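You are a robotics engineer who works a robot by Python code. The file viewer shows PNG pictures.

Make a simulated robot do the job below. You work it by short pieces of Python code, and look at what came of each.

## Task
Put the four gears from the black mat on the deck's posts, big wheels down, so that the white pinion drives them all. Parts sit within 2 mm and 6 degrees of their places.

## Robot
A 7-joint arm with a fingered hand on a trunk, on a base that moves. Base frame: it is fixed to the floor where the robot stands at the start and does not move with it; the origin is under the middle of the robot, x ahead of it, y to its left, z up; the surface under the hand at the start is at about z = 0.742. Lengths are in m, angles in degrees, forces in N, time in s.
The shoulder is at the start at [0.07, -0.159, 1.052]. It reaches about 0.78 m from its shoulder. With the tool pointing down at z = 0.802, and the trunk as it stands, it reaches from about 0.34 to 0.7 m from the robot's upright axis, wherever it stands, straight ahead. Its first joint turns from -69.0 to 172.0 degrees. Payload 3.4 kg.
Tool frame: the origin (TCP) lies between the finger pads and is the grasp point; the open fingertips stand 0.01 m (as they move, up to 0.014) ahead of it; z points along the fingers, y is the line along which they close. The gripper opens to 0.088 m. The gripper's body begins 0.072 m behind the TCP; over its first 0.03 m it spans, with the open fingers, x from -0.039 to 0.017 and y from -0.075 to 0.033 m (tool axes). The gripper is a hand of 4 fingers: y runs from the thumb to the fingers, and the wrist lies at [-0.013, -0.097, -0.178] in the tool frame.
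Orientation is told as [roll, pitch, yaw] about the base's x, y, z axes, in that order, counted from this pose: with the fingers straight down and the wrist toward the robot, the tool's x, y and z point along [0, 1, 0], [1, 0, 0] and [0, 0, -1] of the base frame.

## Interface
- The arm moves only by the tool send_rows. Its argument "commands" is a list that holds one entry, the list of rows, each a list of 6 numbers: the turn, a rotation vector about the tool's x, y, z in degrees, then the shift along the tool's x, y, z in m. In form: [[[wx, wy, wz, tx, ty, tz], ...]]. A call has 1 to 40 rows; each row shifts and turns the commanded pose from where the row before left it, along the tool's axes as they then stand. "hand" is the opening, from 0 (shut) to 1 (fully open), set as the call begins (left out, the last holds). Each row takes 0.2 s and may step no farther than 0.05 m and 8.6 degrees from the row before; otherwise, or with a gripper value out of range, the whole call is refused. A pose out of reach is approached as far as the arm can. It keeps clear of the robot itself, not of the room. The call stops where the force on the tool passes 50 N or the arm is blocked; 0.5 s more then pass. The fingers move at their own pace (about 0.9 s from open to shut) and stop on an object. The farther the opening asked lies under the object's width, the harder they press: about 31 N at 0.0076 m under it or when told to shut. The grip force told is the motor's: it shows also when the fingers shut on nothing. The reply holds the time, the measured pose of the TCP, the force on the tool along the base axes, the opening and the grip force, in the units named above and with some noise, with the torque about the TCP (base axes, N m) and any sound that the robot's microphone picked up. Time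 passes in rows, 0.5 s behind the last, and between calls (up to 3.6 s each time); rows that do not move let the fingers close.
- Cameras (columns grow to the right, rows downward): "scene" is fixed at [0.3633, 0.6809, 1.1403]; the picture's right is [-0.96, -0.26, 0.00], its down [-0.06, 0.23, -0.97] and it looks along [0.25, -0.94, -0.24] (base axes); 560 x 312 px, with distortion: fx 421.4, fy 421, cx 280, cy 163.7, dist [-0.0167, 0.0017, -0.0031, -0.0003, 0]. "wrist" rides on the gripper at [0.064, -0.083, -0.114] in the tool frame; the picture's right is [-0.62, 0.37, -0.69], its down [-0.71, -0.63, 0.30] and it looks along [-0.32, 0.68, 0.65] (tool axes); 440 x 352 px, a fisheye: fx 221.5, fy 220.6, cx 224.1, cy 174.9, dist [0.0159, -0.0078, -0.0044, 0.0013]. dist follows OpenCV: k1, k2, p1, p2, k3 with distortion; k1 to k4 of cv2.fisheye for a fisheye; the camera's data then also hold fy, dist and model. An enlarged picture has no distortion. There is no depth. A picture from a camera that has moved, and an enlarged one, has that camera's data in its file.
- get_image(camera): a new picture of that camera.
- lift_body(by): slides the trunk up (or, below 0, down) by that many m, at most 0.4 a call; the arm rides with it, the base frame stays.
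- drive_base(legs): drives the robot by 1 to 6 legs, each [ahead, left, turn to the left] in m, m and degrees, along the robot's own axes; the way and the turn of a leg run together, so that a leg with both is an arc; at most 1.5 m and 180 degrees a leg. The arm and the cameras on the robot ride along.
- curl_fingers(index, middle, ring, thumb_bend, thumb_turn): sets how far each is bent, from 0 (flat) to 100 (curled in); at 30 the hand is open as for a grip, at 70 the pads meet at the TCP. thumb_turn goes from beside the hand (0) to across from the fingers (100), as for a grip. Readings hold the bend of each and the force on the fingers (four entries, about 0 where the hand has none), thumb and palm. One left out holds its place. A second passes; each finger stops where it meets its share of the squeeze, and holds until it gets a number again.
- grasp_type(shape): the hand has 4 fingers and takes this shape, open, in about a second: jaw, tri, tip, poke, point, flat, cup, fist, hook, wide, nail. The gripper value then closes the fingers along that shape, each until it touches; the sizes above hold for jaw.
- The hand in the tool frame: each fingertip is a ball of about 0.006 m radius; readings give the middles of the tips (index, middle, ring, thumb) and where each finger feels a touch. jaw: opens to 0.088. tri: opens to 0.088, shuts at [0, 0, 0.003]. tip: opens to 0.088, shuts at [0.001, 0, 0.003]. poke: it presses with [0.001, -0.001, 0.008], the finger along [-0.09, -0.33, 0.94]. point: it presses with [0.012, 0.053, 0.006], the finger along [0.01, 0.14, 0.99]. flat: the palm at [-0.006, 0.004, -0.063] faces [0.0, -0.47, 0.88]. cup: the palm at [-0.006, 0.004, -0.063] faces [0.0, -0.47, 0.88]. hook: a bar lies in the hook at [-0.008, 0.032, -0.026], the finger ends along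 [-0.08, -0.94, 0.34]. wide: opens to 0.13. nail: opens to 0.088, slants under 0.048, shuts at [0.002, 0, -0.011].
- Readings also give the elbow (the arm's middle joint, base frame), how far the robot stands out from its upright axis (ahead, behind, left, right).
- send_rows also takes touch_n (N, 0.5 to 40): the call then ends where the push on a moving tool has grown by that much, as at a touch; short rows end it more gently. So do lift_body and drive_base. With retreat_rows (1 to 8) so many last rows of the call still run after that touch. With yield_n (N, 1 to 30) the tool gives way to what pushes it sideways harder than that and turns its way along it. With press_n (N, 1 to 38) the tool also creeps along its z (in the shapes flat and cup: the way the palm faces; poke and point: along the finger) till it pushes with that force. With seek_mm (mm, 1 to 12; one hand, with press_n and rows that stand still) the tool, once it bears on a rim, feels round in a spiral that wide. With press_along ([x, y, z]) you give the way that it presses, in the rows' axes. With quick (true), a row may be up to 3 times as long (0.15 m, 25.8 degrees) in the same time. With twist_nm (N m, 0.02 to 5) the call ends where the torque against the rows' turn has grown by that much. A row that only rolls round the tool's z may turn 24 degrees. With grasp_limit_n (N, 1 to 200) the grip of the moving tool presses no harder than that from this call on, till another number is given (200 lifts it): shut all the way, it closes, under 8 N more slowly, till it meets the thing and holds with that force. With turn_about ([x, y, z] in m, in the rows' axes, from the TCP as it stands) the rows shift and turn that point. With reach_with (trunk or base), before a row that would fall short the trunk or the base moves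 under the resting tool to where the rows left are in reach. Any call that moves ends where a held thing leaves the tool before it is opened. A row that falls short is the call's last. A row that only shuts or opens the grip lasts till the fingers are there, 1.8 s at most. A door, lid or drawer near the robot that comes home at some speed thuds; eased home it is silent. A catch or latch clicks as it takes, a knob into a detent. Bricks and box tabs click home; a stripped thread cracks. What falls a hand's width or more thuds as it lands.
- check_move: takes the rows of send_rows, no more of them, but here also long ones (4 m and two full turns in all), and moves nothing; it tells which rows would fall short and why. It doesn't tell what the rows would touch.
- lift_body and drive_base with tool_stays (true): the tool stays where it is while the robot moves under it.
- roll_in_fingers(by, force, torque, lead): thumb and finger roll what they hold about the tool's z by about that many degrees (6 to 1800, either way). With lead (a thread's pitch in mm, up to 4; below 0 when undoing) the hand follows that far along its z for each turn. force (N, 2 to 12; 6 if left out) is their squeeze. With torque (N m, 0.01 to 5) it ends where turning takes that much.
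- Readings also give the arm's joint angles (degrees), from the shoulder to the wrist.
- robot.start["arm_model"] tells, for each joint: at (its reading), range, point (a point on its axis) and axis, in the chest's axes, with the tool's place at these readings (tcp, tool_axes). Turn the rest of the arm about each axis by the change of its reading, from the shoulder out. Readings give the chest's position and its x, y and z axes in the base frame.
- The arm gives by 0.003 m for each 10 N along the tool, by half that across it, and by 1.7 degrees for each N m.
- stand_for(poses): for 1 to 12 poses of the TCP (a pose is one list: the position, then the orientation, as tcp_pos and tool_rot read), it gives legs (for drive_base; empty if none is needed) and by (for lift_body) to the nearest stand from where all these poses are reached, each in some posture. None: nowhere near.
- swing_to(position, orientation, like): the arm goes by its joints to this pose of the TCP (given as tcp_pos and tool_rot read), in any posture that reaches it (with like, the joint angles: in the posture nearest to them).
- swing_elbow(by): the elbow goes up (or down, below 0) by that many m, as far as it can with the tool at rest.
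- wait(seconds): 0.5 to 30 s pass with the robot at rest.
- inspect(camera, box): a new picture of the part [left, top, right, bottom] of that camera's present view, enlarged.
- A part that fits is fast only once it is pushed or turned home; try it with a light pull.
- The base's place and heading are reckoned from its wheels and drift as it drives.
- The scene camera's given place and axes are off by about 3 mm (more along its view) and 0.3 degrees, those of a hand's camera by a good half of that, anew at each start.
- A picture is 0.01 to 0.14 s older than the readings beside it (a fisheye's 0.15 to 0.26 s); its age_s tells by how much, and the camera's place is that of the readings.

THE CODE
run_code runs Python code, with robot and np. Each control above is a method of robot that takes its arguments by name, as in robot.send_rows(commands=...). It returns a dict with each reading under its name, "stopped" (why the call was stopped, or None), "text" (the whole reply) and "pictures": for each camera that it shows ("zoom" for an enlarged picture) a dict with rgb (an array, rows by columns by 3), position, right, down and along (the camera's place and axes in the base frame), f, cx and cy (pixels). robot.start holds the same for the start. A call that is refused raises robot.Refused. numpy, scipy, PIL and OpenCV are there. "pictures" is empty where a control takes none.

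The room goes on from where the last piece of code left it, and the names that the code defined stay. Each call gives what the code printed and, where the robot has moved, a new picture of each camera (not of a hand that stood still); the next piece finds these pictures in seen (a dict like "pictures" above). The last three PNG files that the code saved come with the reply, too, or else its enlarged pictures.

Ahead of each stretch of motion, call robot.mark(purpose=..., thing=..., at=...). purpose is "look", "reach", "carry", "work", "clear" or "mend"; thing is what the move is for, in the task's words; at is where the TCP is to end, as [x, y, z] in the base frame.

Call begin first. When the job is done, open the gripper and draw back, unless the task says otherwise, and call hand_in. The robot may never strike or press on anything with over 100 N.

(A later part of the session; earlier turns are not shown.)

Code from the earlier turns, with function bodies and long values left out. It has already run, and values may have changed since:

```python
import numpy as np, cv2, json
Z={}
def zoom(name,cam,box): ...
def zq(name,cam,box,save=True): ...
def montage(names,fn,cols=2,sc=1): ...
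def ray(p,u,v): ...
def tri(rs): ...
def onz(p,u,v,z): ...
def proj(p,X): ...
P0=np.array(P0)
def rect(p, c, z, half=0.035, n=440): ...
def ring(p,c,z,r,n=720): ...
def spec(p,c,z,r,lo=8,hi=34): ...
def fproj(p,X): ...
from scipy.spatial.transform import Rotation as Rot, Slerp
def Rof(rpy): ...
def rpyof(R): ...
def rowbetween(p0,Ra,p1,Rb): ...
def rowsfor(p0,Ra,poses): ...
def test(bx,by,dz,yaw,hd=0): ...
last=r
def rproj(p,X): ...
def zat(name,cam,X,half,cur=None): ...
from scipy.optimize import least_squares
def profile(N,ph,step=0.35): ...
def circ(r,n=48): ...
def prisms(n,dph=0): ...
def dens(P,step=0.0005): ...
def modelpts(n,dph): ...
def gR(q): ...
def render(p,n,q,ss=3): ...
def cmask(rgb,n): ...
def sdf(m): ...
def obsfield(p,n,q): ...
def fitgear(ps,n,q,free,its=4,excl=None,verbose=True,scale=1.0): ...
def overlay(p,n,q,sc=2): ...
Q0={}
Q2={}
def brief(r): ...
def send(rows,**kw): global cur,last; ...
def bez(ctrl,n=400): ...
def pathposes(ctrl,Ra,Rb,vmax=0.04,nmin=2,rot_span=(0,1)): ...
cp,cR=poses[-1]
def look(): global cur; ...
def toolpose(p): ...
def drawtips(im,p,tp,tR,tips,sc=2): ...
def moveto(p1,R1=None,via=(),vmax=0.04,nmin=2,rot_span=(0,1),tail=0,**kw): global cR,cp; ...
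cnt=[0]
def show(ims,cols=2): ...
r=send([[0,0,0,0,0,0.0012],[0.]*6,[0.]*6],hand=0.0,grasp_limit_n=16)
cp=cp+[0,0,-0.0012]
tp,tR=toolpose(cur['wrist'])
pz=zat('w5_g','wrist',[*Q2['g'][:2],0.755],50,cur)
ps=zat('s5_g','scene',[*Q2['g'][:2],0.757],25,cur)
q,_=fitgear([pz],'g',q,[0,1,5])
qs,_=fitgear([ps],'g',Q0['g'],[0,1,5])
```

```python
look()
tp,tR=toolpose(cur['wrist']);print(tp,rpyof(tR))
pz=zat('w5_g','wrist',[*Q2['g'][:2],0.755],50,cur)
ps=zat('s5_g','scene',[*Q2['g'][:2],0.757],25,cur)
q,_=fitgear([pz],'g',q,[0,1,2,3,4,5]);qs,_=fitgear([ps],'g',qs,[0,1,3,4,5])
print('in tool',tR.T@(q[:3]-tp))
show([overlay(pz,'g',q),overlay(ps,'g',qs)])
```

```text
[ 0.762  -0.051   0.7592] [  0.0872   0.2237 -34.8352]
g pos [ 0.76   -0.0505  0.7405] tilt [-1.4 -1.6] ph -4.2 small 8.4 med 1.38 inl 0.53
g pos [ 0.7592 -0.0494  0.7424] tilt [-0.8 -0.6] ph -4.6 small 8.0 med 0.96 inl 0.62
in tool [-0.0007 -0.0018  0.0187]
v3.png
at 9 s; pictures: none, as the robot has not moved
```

View /workdir/runs/start0/v3.png

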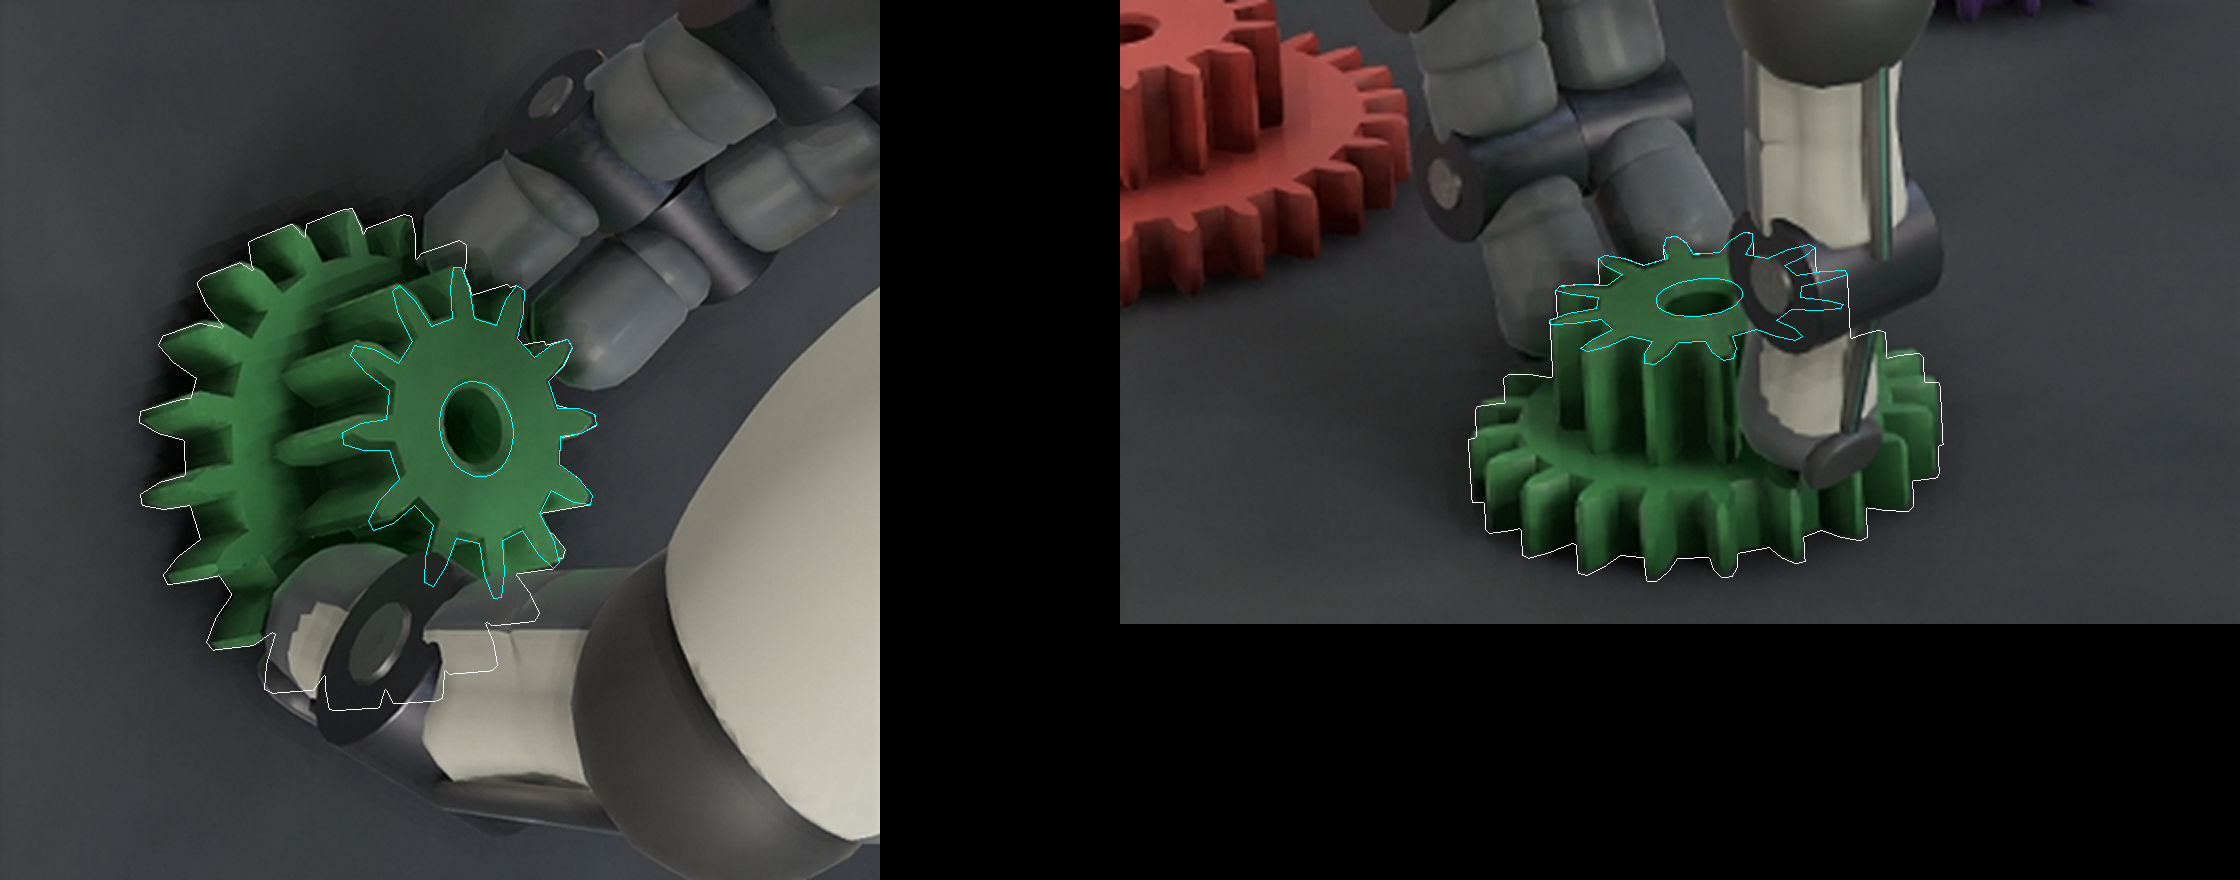

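```python
r=send([[0.]*6,[0.]*6])
look()
tp,tR=toolpose(cur['wrist']);print(tp,rpyof(tR))
pz=zat('w5_g','wrist',[*Q2['g'][:2],0.755],50,cur)
ps=zat('s5_g','scene',[*Q2['g'][:2],0.757],25,cur)
q[2]=0.7424;q[3:5]=0
q,_=fitgear([pz],'g',q,[0,1,5]);qs,_=fitgear([ps],'g',qs,[0,1,3,4,5])
print('in tool',tR.T@(q[:3]-tp))
show([overlay(pz,'g',q),overlay(ps,'g',qs)])
```

```text
t 10.2 stop None tcp [0.7611, -0.0504, 0.7569] [0.0, 0.4, -34.9] F [-0.4, -0.8, -0.6] T [0.0, -0.01, 0.01] open 0.0218 grip 11.4
  tips [[0.0076, 0.0145, 0.0036], [-0.0077, 0.0155, 0.0014], [-0.0206, -0.0055, -0.051], [0.0002, -0.0171, 0.0024]] ff [8.9, 4.9, 0.1, 0.1, 9.9, 0.0] q [113.6, -9.1, 18.1, 73.6, -76.6, -40.2, 109.7]
   ['mean force: [-0.04, -0.21, 0.58]', 'touch: [[0.0055, 0.0116, 0.0031], [-0.0042, 0.0133, 0.0035], -, [0.0001, -0.0142, 0.0019]]', "joints allow a turn about the tool's z of: [50.0, -130.0]"]
[ 0.7618 -0.0508  0.7588] [  0.077    0.2657 -34.8183]
g pos [ 0.76   -0.0508  0.7424] tilt [0. 0.] ph -1.0 small 11.5 med 1.39 inl 0.51
g pos [ 0.7604 -0.0518  0.7424] tilt [-1.  -0.3] ph -1.6 small 11.0 med 0.96 inl 0.61
in tool [-0.0011 -0.0014  0.0164]
v4.png
at 10 s; pictures: scene, wrist
```

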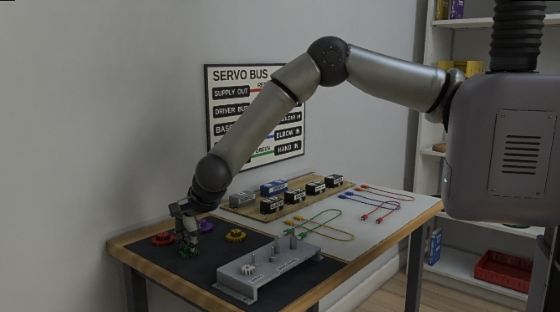

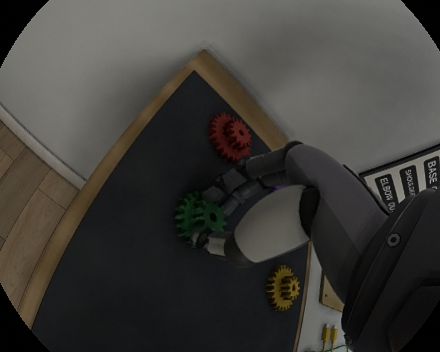

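View /workdir/runs/start0/v4.png

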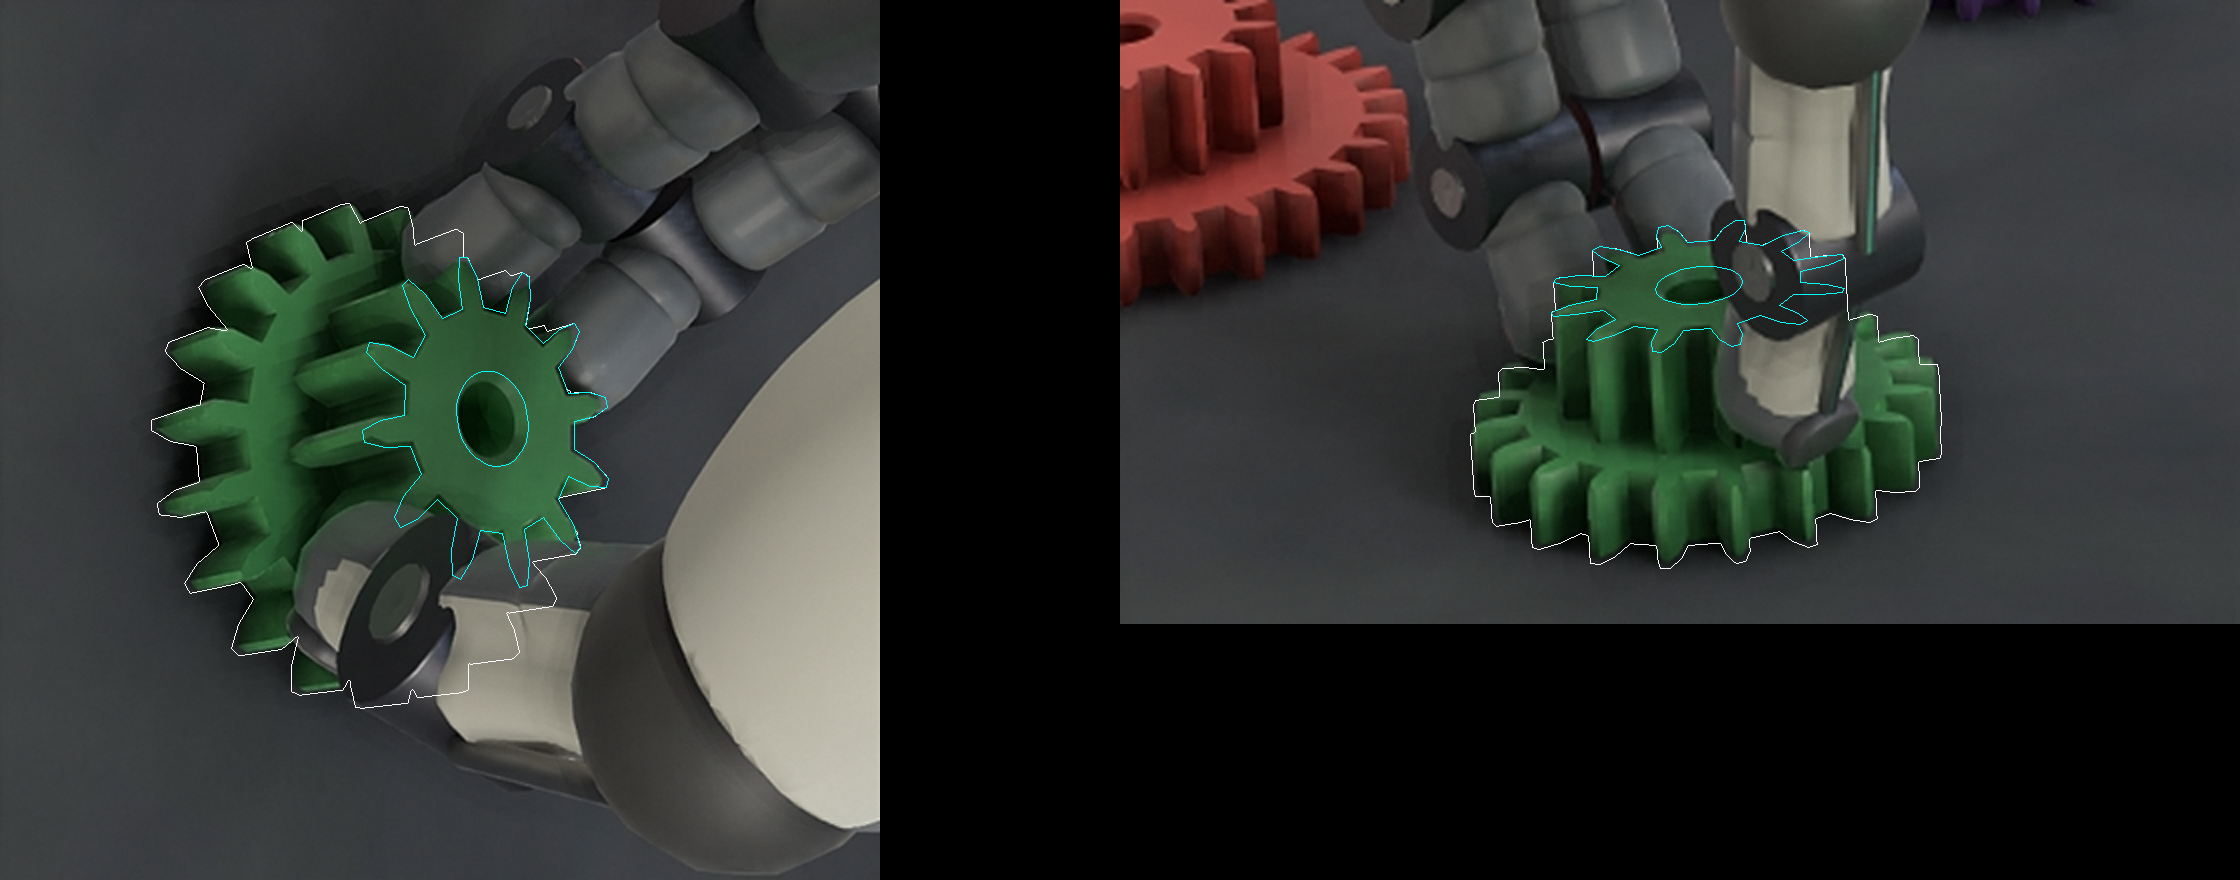

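```python
gt=np.array([-0.0011,-0.0014,0.0164])
Rp=Rof([0,0,-28.2])
tgt=np.array([P0[1][0],P0[1][1],P0[1][2]+0.028])-Rp@gt
robot.mark(purpose='carry',thing='green gear',at=[float(tgt[0]),float(tgt[1]),0.791])
r=moveto(tgt,Rp,via=[cp+[0,0,0.06],cp+[-0.02,0.008,0.10],tgt+[0.03,-0.01,0.02]],vmax=0.035,rot_span=(0.15,0.95))
look()
tp,tR=toolpose(cur['wrist']);print(tp,rpyof(tR))
gp=tp+tR@gt
pz=zat('w6_g','wrist',gp+[0,0,-0.002],50,cur)
pw=zat('w6_all','wrist',P0[1]+[-0.01,-0.01,0],80,cur)
ps=zat('s6_g','scene',gp+[-0.01,0,-0.015],50,cur)
q=np.array([*gp,0,0,5.6,q[6]])
q,_=fitgear([pz],'g',q,[0,1,5]);qs,_=fitgear([ps],'g',q,[0,2,3,4,5])
print('in tool',tR.T@(q[:3]-tp))
def drawposts(im,p,PP,sc=2,col=(255,0,0)):
    for X in PP:
        uv=(proj(p,X)+0.5)*sc-0.5;cv2.drawMarker(im,(int(round(uv[0])),int(round(uv[1]))),col,cv2.MARKER_CROSS,10,1)
    return im
show([drawposts(overlay(pw,'g',q),pw,P0),drawposts(overlay(ps,'g',qs),ps,P0)])
```

```text
t 12.7 stop None tcp [0.5967, 0.0136, 0.8393] [-0.1, -0.2, -28.1] F [0.1, 0.6, -0.7] T [0.01, -0.01, 0.0] open 0.022 grip 11.3
  tips [[0.0082, 0.0131, 0.0022], [-0.0077, 0.0155, 0.0014], [-0.0209, -0.0045, -0.0554], [0.0002, -0.0171, 0.0024]] ff [8.0, 3.5, 0.0, 0.0, 10.0, 0.0] q [143.1, -10.6, 35.6, 115.7, -84.7, -45.2, 133.7]
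   ['touch: [[0.0066, 0.0105, 0.0032], [-0.0049, 0.0119, 0.0016], -, [-0.0002, -0.0144, 0.0027]]', "joints allow a turn about the tool's z of: [100.0, -200.0]"]
  cmd [0.5981 0.0113 0.8378] [  0.    0.  -28.2] rows 10
[0.5976 0.0119 0.8404] [ -0.0299  -0.1549 -28.1009]
g pos [0.5961 0.0114 0.824 ] tilt [0. 0.] ph 5.0 small 17.6 med 0.74 inl 0.63
g pos [0.5974 0.0114 0.8227] tilt [1.  0.3] ph 4.7 small 17.3 med 0.64 inl 0.69
in tool [-0.0012 -0.0012  0.0164]
v5.png
at 13 s; pictures: scene, wrist
```

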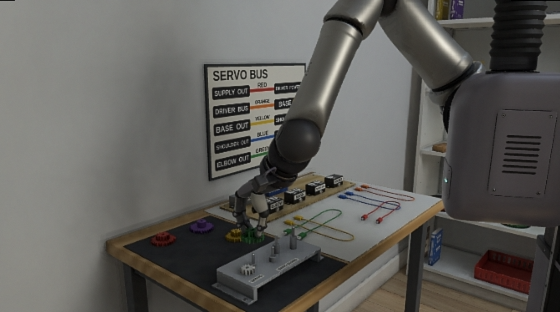

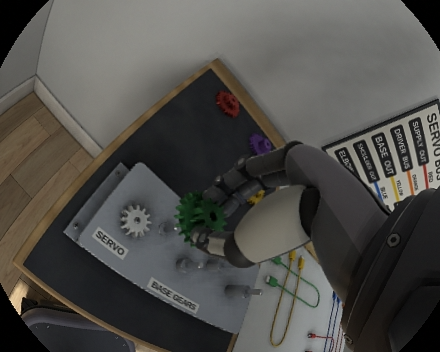

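View /workdir/runs/start0/v5.png

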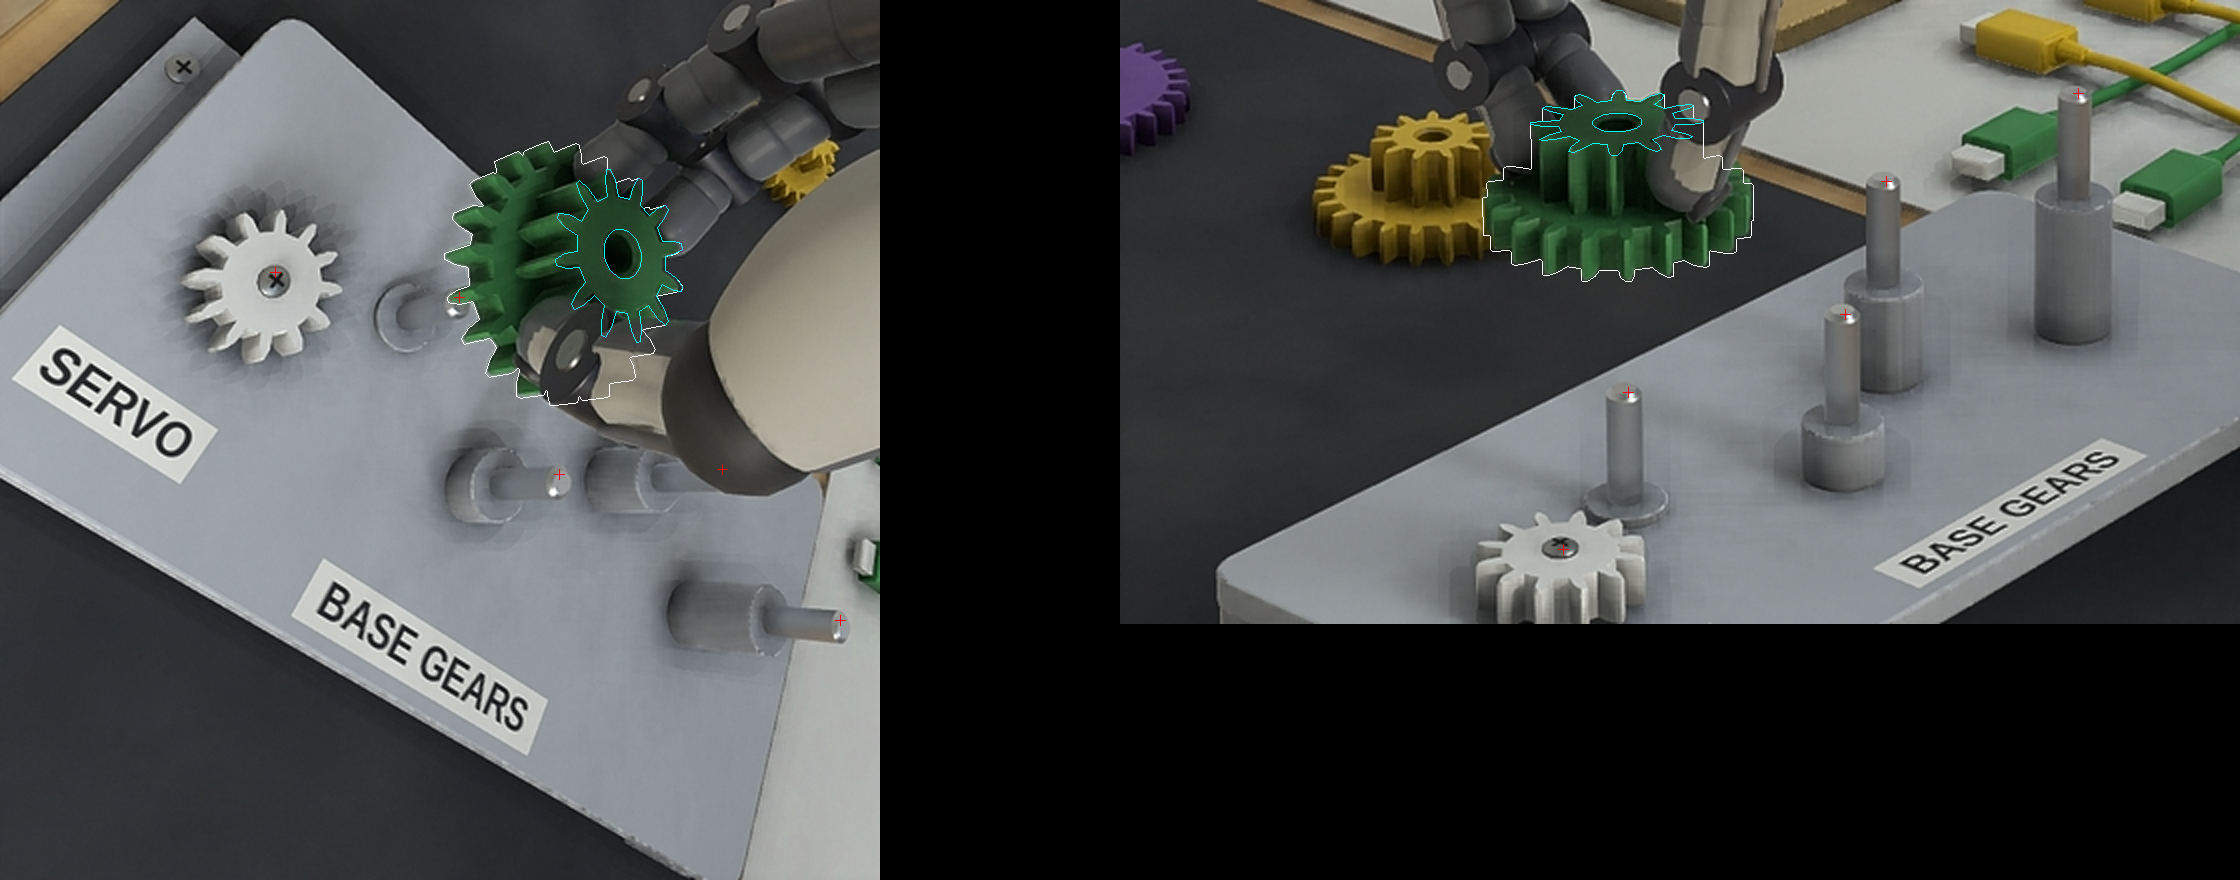

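```python
zat('w6_pin','wrist',P0[0],22,cur);zat('w6_P1','wrist',P0[1]-[0,0,0.012],18,cur);zat('w6_P2','wrist',P0[2]-[0,0,0.012],20,cur);zat('w6_P4','wrist',P0[4]-[0,0,0.018],26,cur)
zat('s6_pin','scene',P0[0]-[0,0,0.003],20,cur)
for i in range(1,5): zat('s6_P%d'%i,'scene',P0[i]-[0,0,0.012],20,cur)
def postcurves(X,i):
    # X: top of pin
    out=[]
    for r_,dz in ((0.0021,0),(0.003,-0.0009),(0.003,-PL),(RS,-PL),(RS,-PL-0.002-0.008*(i-1))):
        out.append(np.c_[circ(r_,64)+X[:2],np.full(64,X[2]+dz)])
    return out
PL=0.019;RS=0.007
def drawpost(p,X,i,sc=2,im=None):
    if im is None: im=cv2.resize(p['rgb'],None,fx=sc,fy=sc,interpolation=cv2.INTER_CUBIC)
    for C in postcurves(X,i):
        B=(proj(p,C)+0.5)*sc-0.5
        for b in B[::2]: cv2.circle(im,(int(round(b[0])),int(round(b[1]))),0,(255,0,0),-1)
    return im
show([drawpost(Z['s6_P%d'%i],P0[i],i)[:,280:840] for i in range(1,5)],cols=4)
show([overlay(Z['w6_pin'],'w',np.array([*P0[0][:2],0.7725,0,0,4.2,0]))]+[drawpost(Z['w6_P%d'%i],P0[i],i) for i in (1,2,4)])
```

```text
v6.png
v7.png
at 13 s; pictures: v7.png
```

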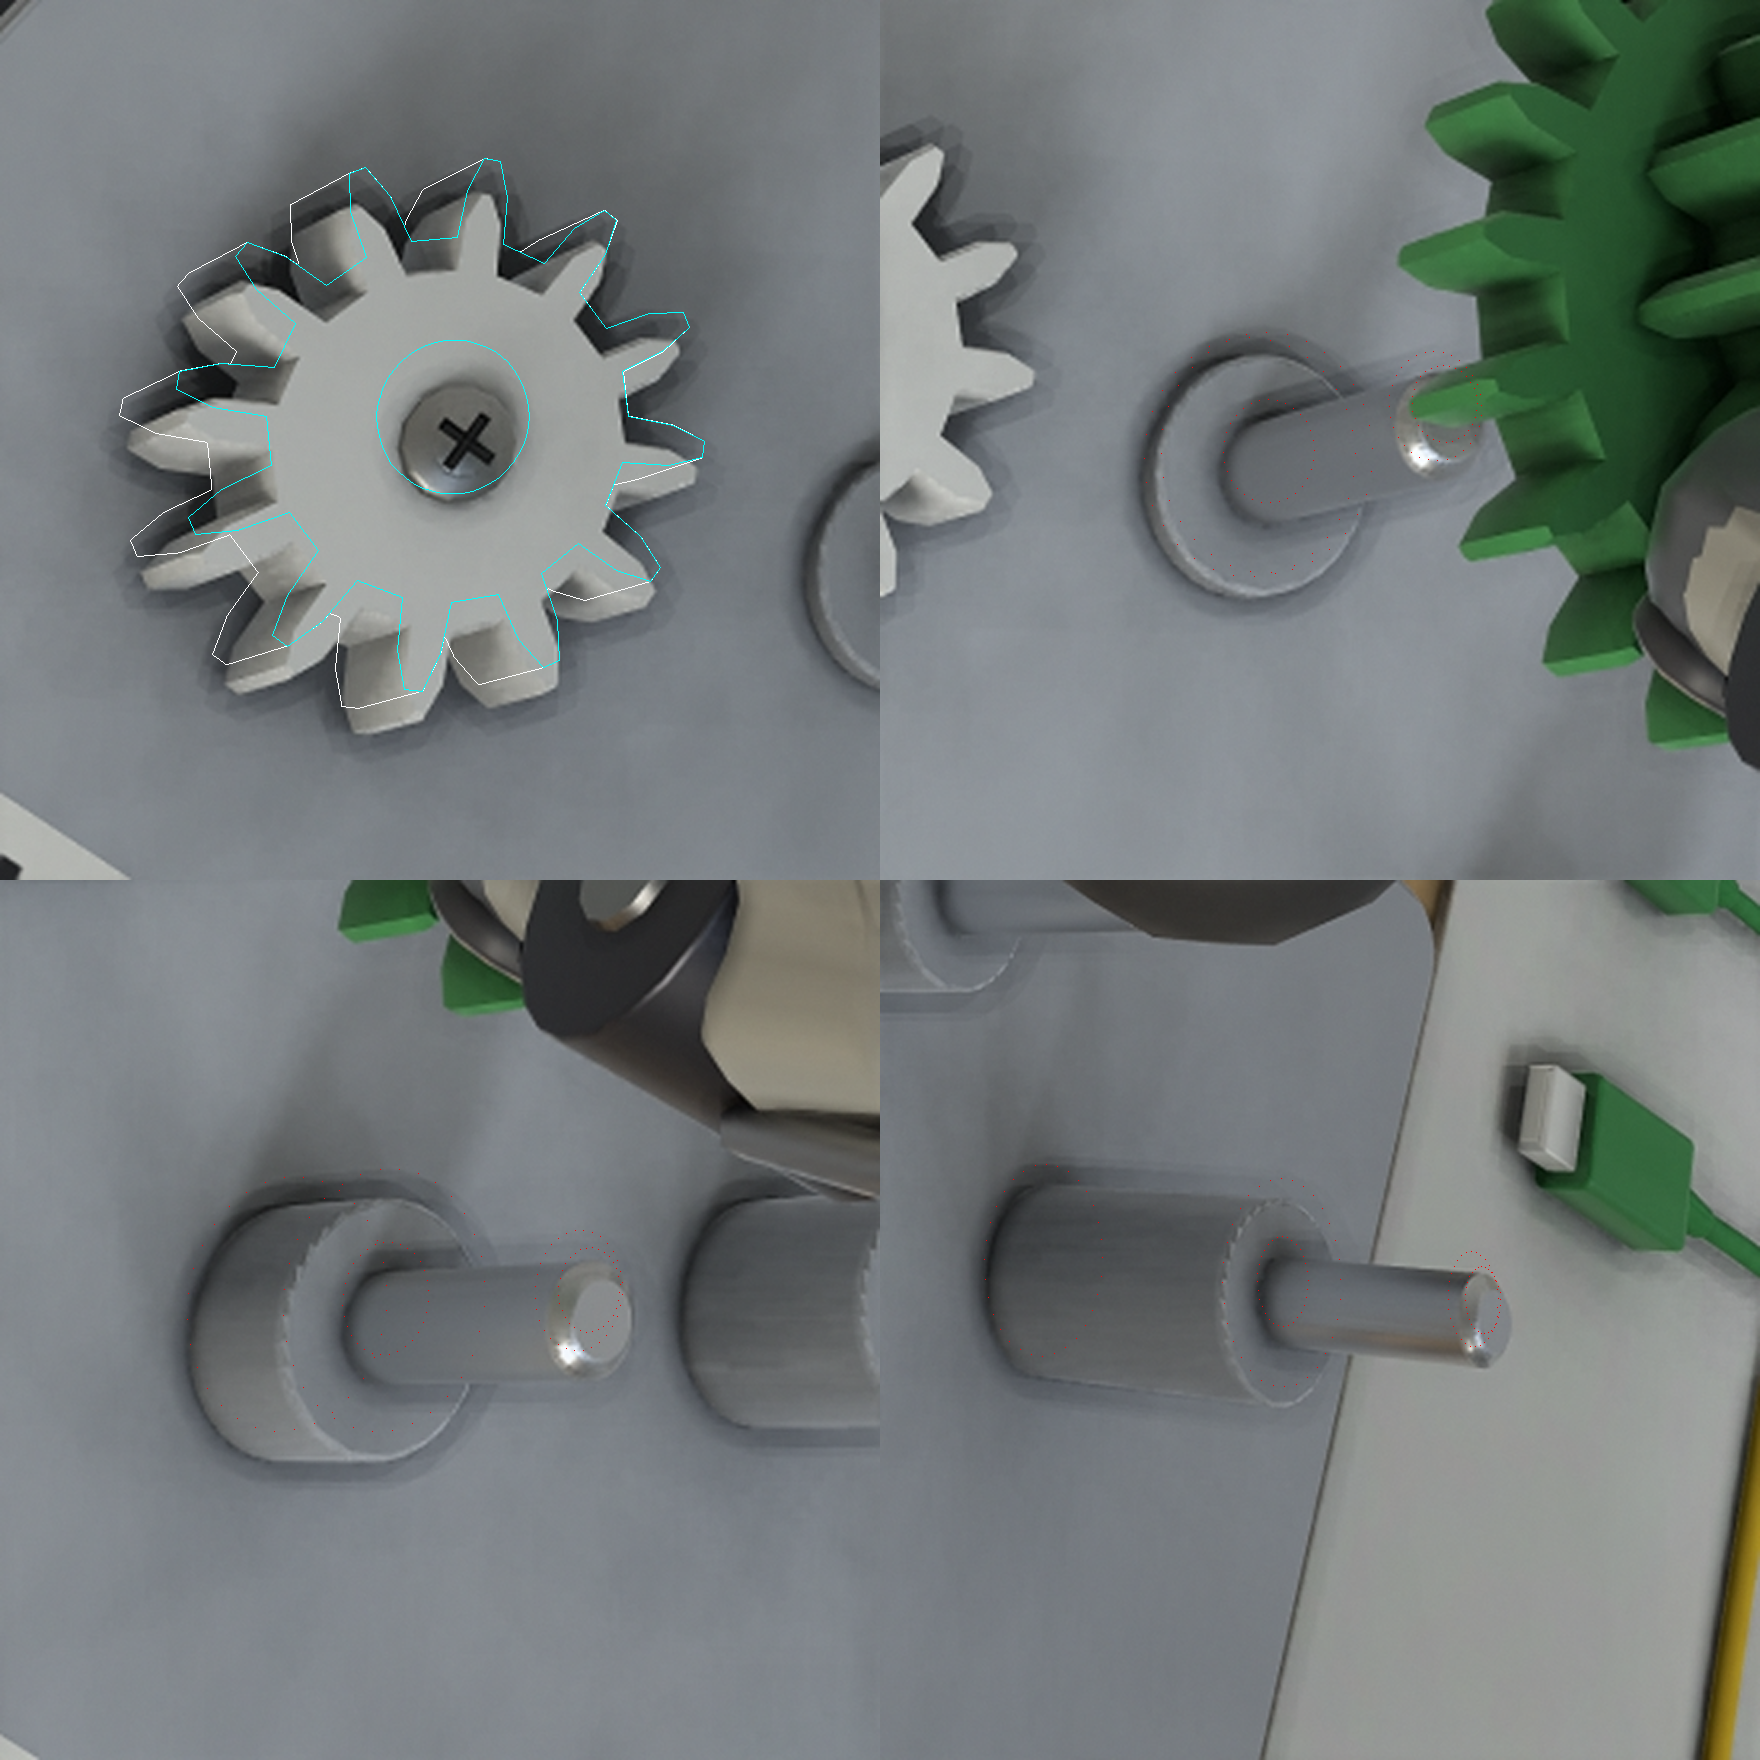

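View /workdir/runs/start0/v6.png

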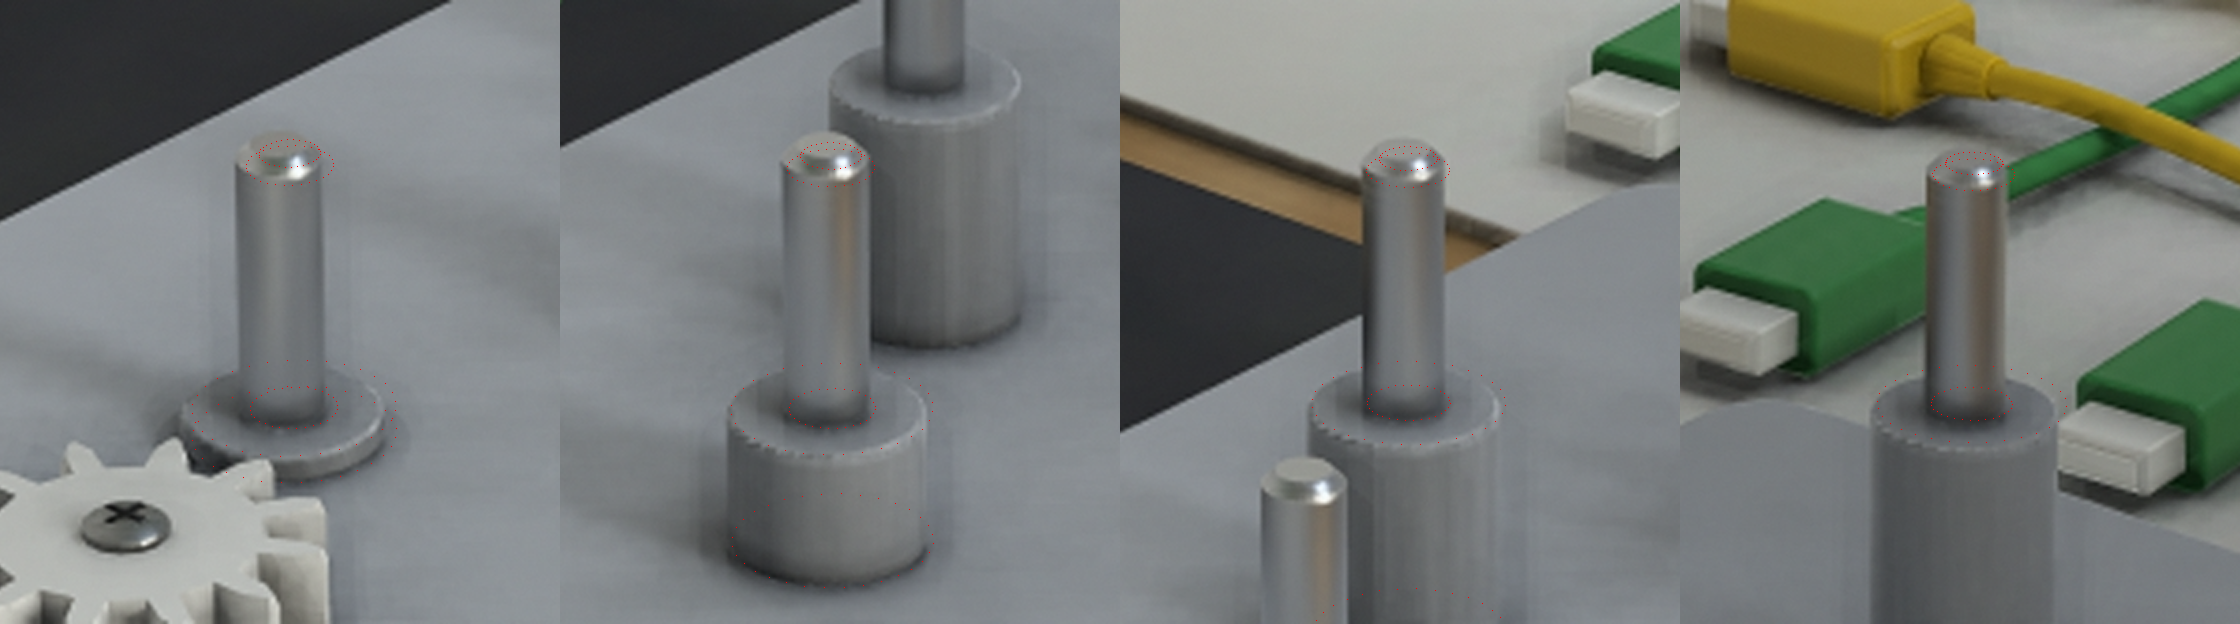

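```python
zq('s_pin','scene',[228,258,268,281],False)
show([cv2.resize(Z[k]['rgb'],None,fx=2,fy=2,interpolation=cv2.INTER_CUBIC) for k in ('w_pA','w_pB','w_pC')]+[cv2.resize(Z['s6_pin']['rgb'],None,fx=2,fy=2,interpolation=cv2.INTER_CUBIC)[:,120:1000]])
```

```text
v8.png
at 13 s; pictures: v8.png
```

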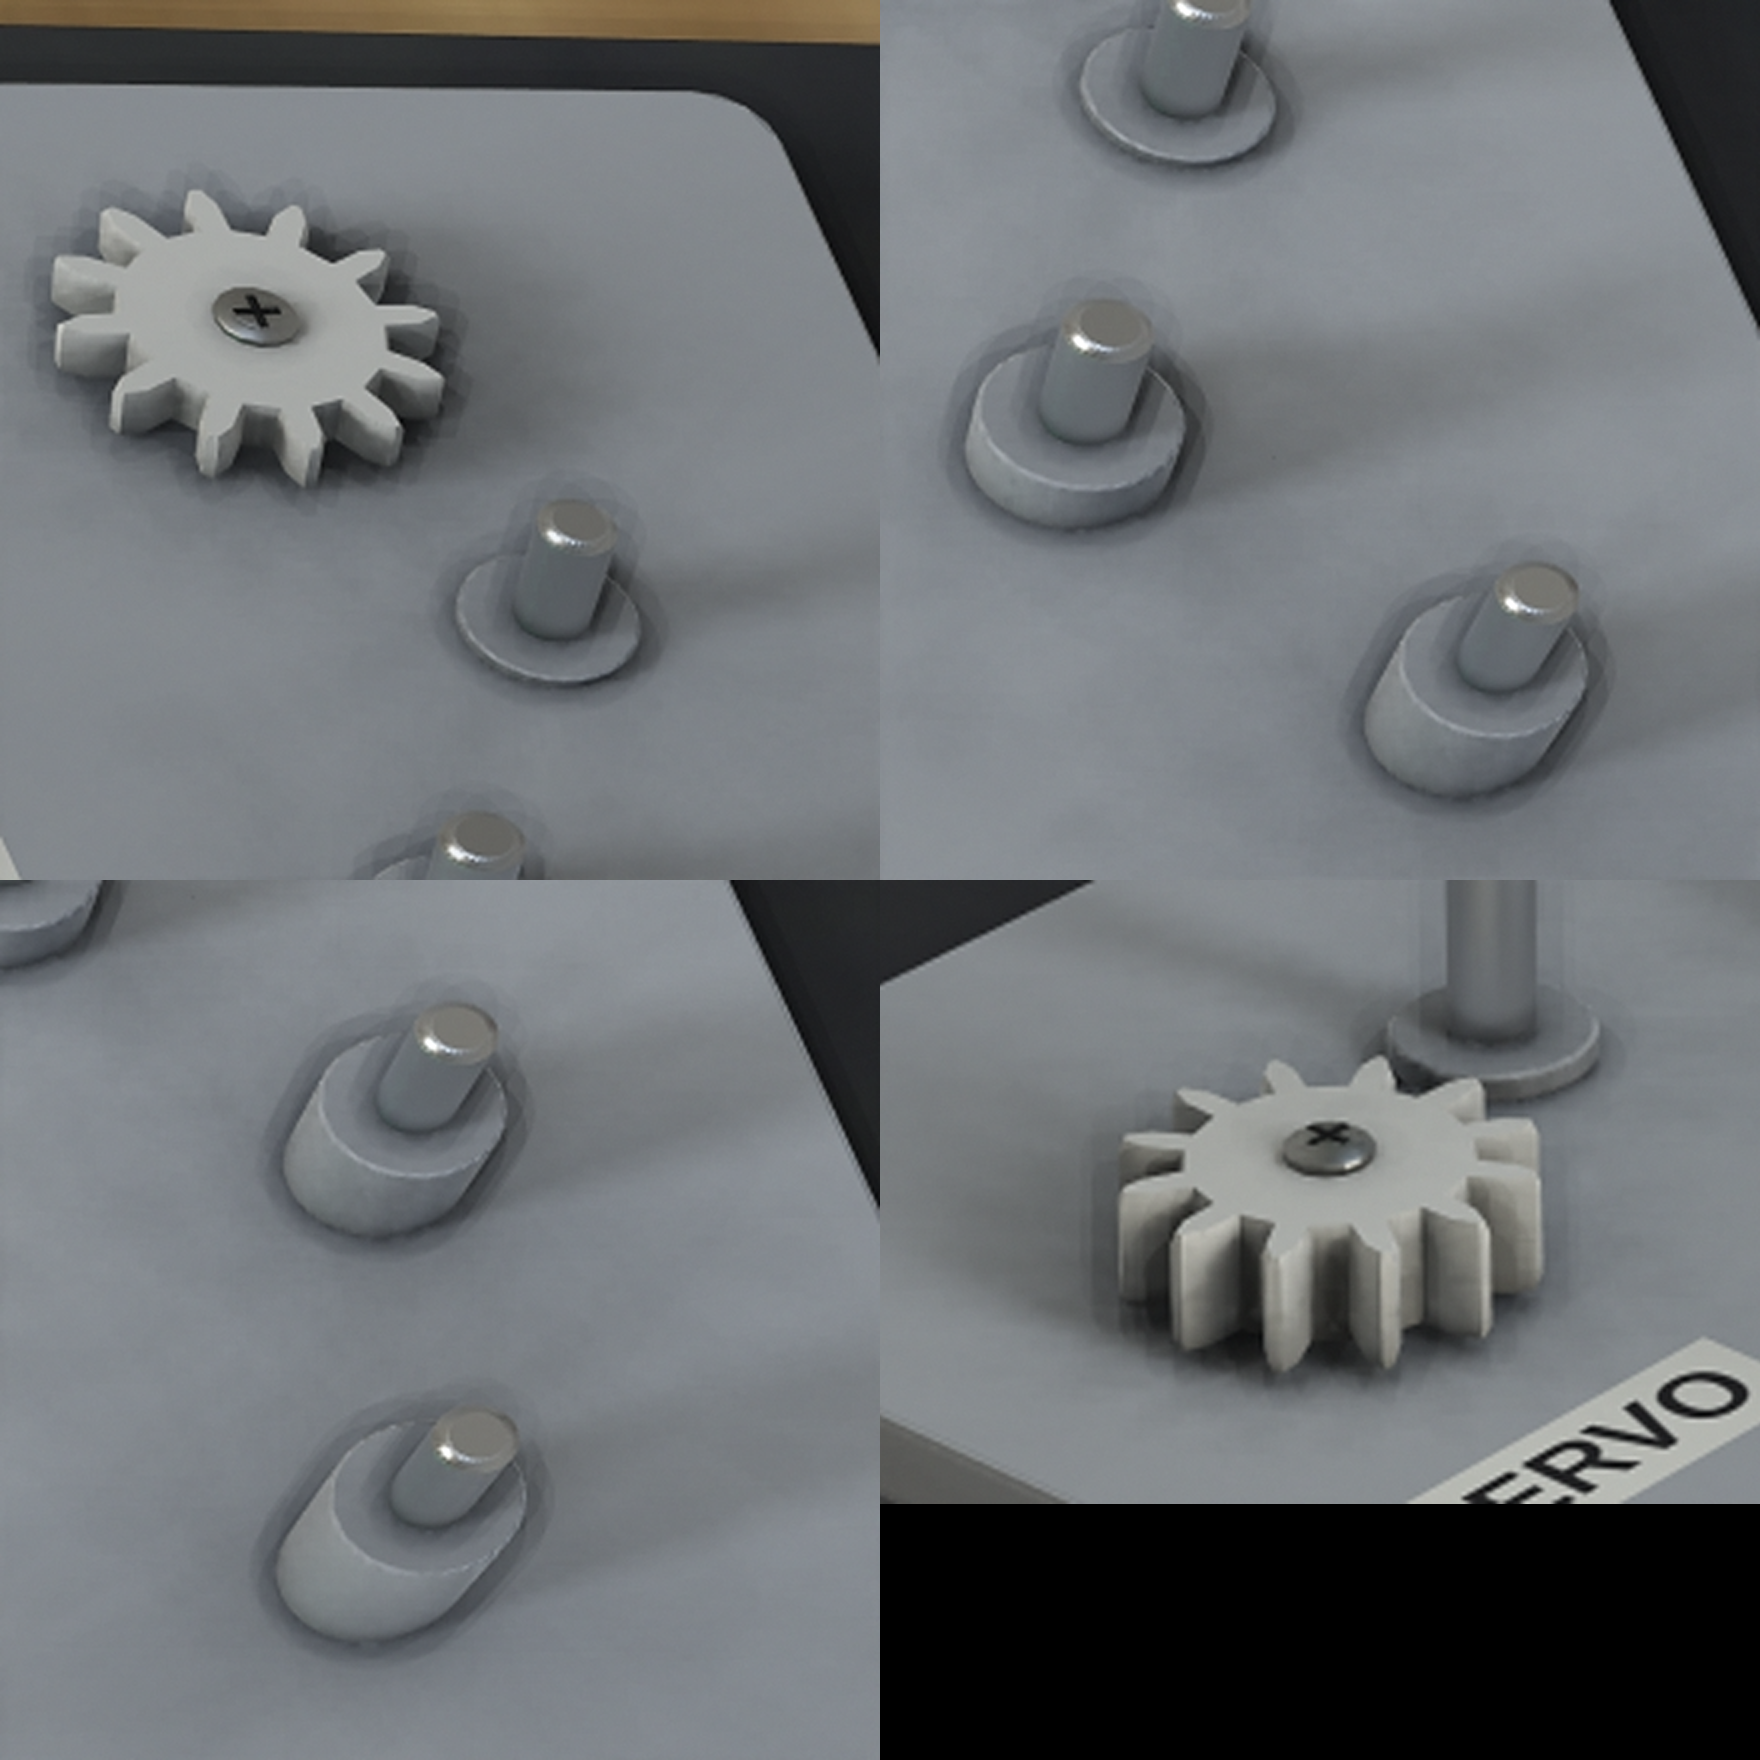

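```python
def h2(U,V,ox=0): return ((U+ox+0.5)/2-0.5,(V+0.5)/2-0.5)
OBS=[]  # (view, picture, landmark, uv)
for i,(a,b) in enumerate([((279,146),(283,411)),((266,145),(267,411)),((283,152),(284,408)),((287,161),(283,413))],1):
    OBS+=[('s','s6_P%d'%i,'t%d'%i,h2(*a,280)),('s','s6_P%d'%i,'s%d'%i,h2(*b,280))]
OBS+=[('s','s6_pin','x',h2(569,254)),('s','s6_pin','f',h2(570,275))]
OBS+=[('w0','w_pA','x',h2(257,311)),('w0','w_pA','t1',h2(575,521)),('w0','w_pA','s1',h2(549,617)),('w0','w_pB','t2',h2(229,324)),('w0','w_pB','s2',h2(199,420)),('w0','w_pB','t3',h2(660,587)),('w0','w_pB','s3',h2(614,665)),('w0','w_pC','t4',h2(479,553)),('w0','w_pC','s4',h2(429,617))]
OBS+=[('w6','w6_pin','x',h2(467,441)),('w6','w6_pin','f',h2(447,449)),('w6','w6_P1','t1',h2(571,418)),('w6','w6_P1','s1',h2(383,474)),('w6','w6_P2','t2',h2(601,437)),('w6','w6_P2','s2',h2(380,446)),('w6','w6_P4','t4',h2(612,439)),('w6','w6_P4','s4',h2(399,424))]
def adj(p,c):
    R=Rot.from_rotvec(c[3:6],degrees=True).as_matrix();o=dict(p)
    o['position']=p['position']+np.asarray(c[:3])*1e-3
    for k in ('right','down','along'): o[k]=R@p[k]
    return o
def lms(x):
    xy=P0[:,:2]+x[:10].reshape(5,2)*1e-3;zt=0.7937+x[10]*1e-3;pl=0.0195+x[11]*1e-3;L={}
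    for i in range(1,5):
        L['t%d'%i]=np.r_[xy[i],zt+0.008*(i-1)];L['s%d'%i]=np.r_[xy[i],zt+0.008*(i-1)-pl]
    L['x']=np.r_[xy[0],0.7825+x[12]*1e-3];L['f']=np.r_[xy[0],0.781+x[13]*1e-3]
    return L,xy
views=['s','w0','w6']
def resBA(x):
    L,xy=lms(x);C={v:x[14+6*k:20+6*k] for k,v in enumerate(views)};o=[]
    for v,pn,l,uv in OBS:
        p=adj(Z[pn],C[v]);d=(L[l]-p['position'])@p['along']
        o+=list((proj(p,L[l])-uv)*d/p['f']/0.00012)
    o+=list((np.linalg.norm(np.diff(xy,axis=0),axis=1)-[0.032,0.038,0.037,0.039])/0.0003)
    o+=list(C['s'][:3]/0.01)+list(C['s'][3:]/0.002)
    for v in views[1:]: o+=list(C[v][:3]/3)+list(C[v][3:]/0.4)
    return np.array(o)
so=least_squares(resBA,np.zeros(32));L,xy=lms(so.x)
print(np.abs(so.fun).max().round(2),so.fun.std().round(2))
for k in L: print(k,L[k])
print(np.linalg.norm(np.diff(xy,axis=0),axis=1))
C={v:so.x[14+6*k:20+6*k] for k,v in enumerate(views)};print(C)
pa=adj(Z['w6_g'],C['w6']);sg=zat('s6_gz','scene',gp+[0,0,0.008],26,cur)
qj,_=fitgear([pa,sg],'g',q,[0,1,2,3,4,5],its=5)
qk,_=fitgear([pa,sg],'g',q,[0,1,2,5],its=5)
print('gear-post',qj[:3]-L['t1'],qk[:3]-L['t1'])
tpa,tRa=toolpose(pa);print('in tool',tRa.T@(qj[:3]-tpa),tpa,rpyof(tRa))
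ppin=adj(Z['w6_pin'],C['w6'])
print('pinion',spec(ppin,L['f'],L['f'][2],0.0115),spec(adj(Z['w_pA'],C['w0']),L['f'],L['f'][2],0.0115),spec(Z['s6_pin'],L['f'],L['f'][2],0.0115))
show([overlay(pa,'g',qj),overlay(sg,'g',qj),overlay(ppin,'w',np.array([*L['f'][:2],L['f'][2]-0.008,0,0,4.2,0])),overlay(Z['s6_pin'],'w',np.array([*L['f'][:2],L['f'][2]-0.008,0,0,4.2,0]))])
```

```text
2.3 0.8
t1 [0.5981 0.0078 0.7922]
s1 [0.5981 0.0078 0.7721]
t2 [ 0.567  -0.0139  0.8002]
s2 [ 0.567  -0.0139  0.7801]
t3 [ 0.5702 -0.0506  0.8082]
s3 [ 0.5702 -0.0506  0.7881]
t4 [ 0.5426 -0.078   0.8162]
s4 [ 0.5426 -0.078   0.7961]
x [0.5981 0.0396 0.7808]
f [0.5981 0.0396 0.7791]
[0.0318 0.038  0.0368 0.0388]
{'s': array([-0.    ,  0.0001,  0.0001, -0.0001,  0.    ,  0.    ]), 'w0': array([-0.5972, -2.2909, -4.4925,  0.1591, -0.396 , -0.4349]), 'w6': array([ 1.7134, -2.6634, -2.238 , -0.1271, -0.5263, -0.1821])}
g pos [0.599  0.0073 0.8208] tilt [0.9 0.2] ph 4.7 small 17.3 med 0.98 inl 0.63
g pos [0.599  0.0072 0.8208] tilt [0. 0.] ph 4.6 small 17.2 med 1.01 inl 0.61
gear-post [ 0.0009 -0.0005  0.0285] [ 0.0009 -0.0006  0.0286]
in tool [-0.0019 -0.0004  0.018 ] [0.6001 0.0088 0.8387] [  0.1067  -0.6789 -28.284 ]
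pinion [(np.float64(22.1), 12, np.float64(5.5)), (np.float64(10.2), 11, np.float64(6.9))] [(np.float64(25.6), 12, np.float64(4.9)), (np.float64(5.9), 11, np.float64(8.1))] [(np.float64(19.6), 12, np.float64(5.5)), (np.float64(6.8), 11, np.float64(5.5))]
v9.png
at 13 s; pictures: none, as the robot has not moved
```

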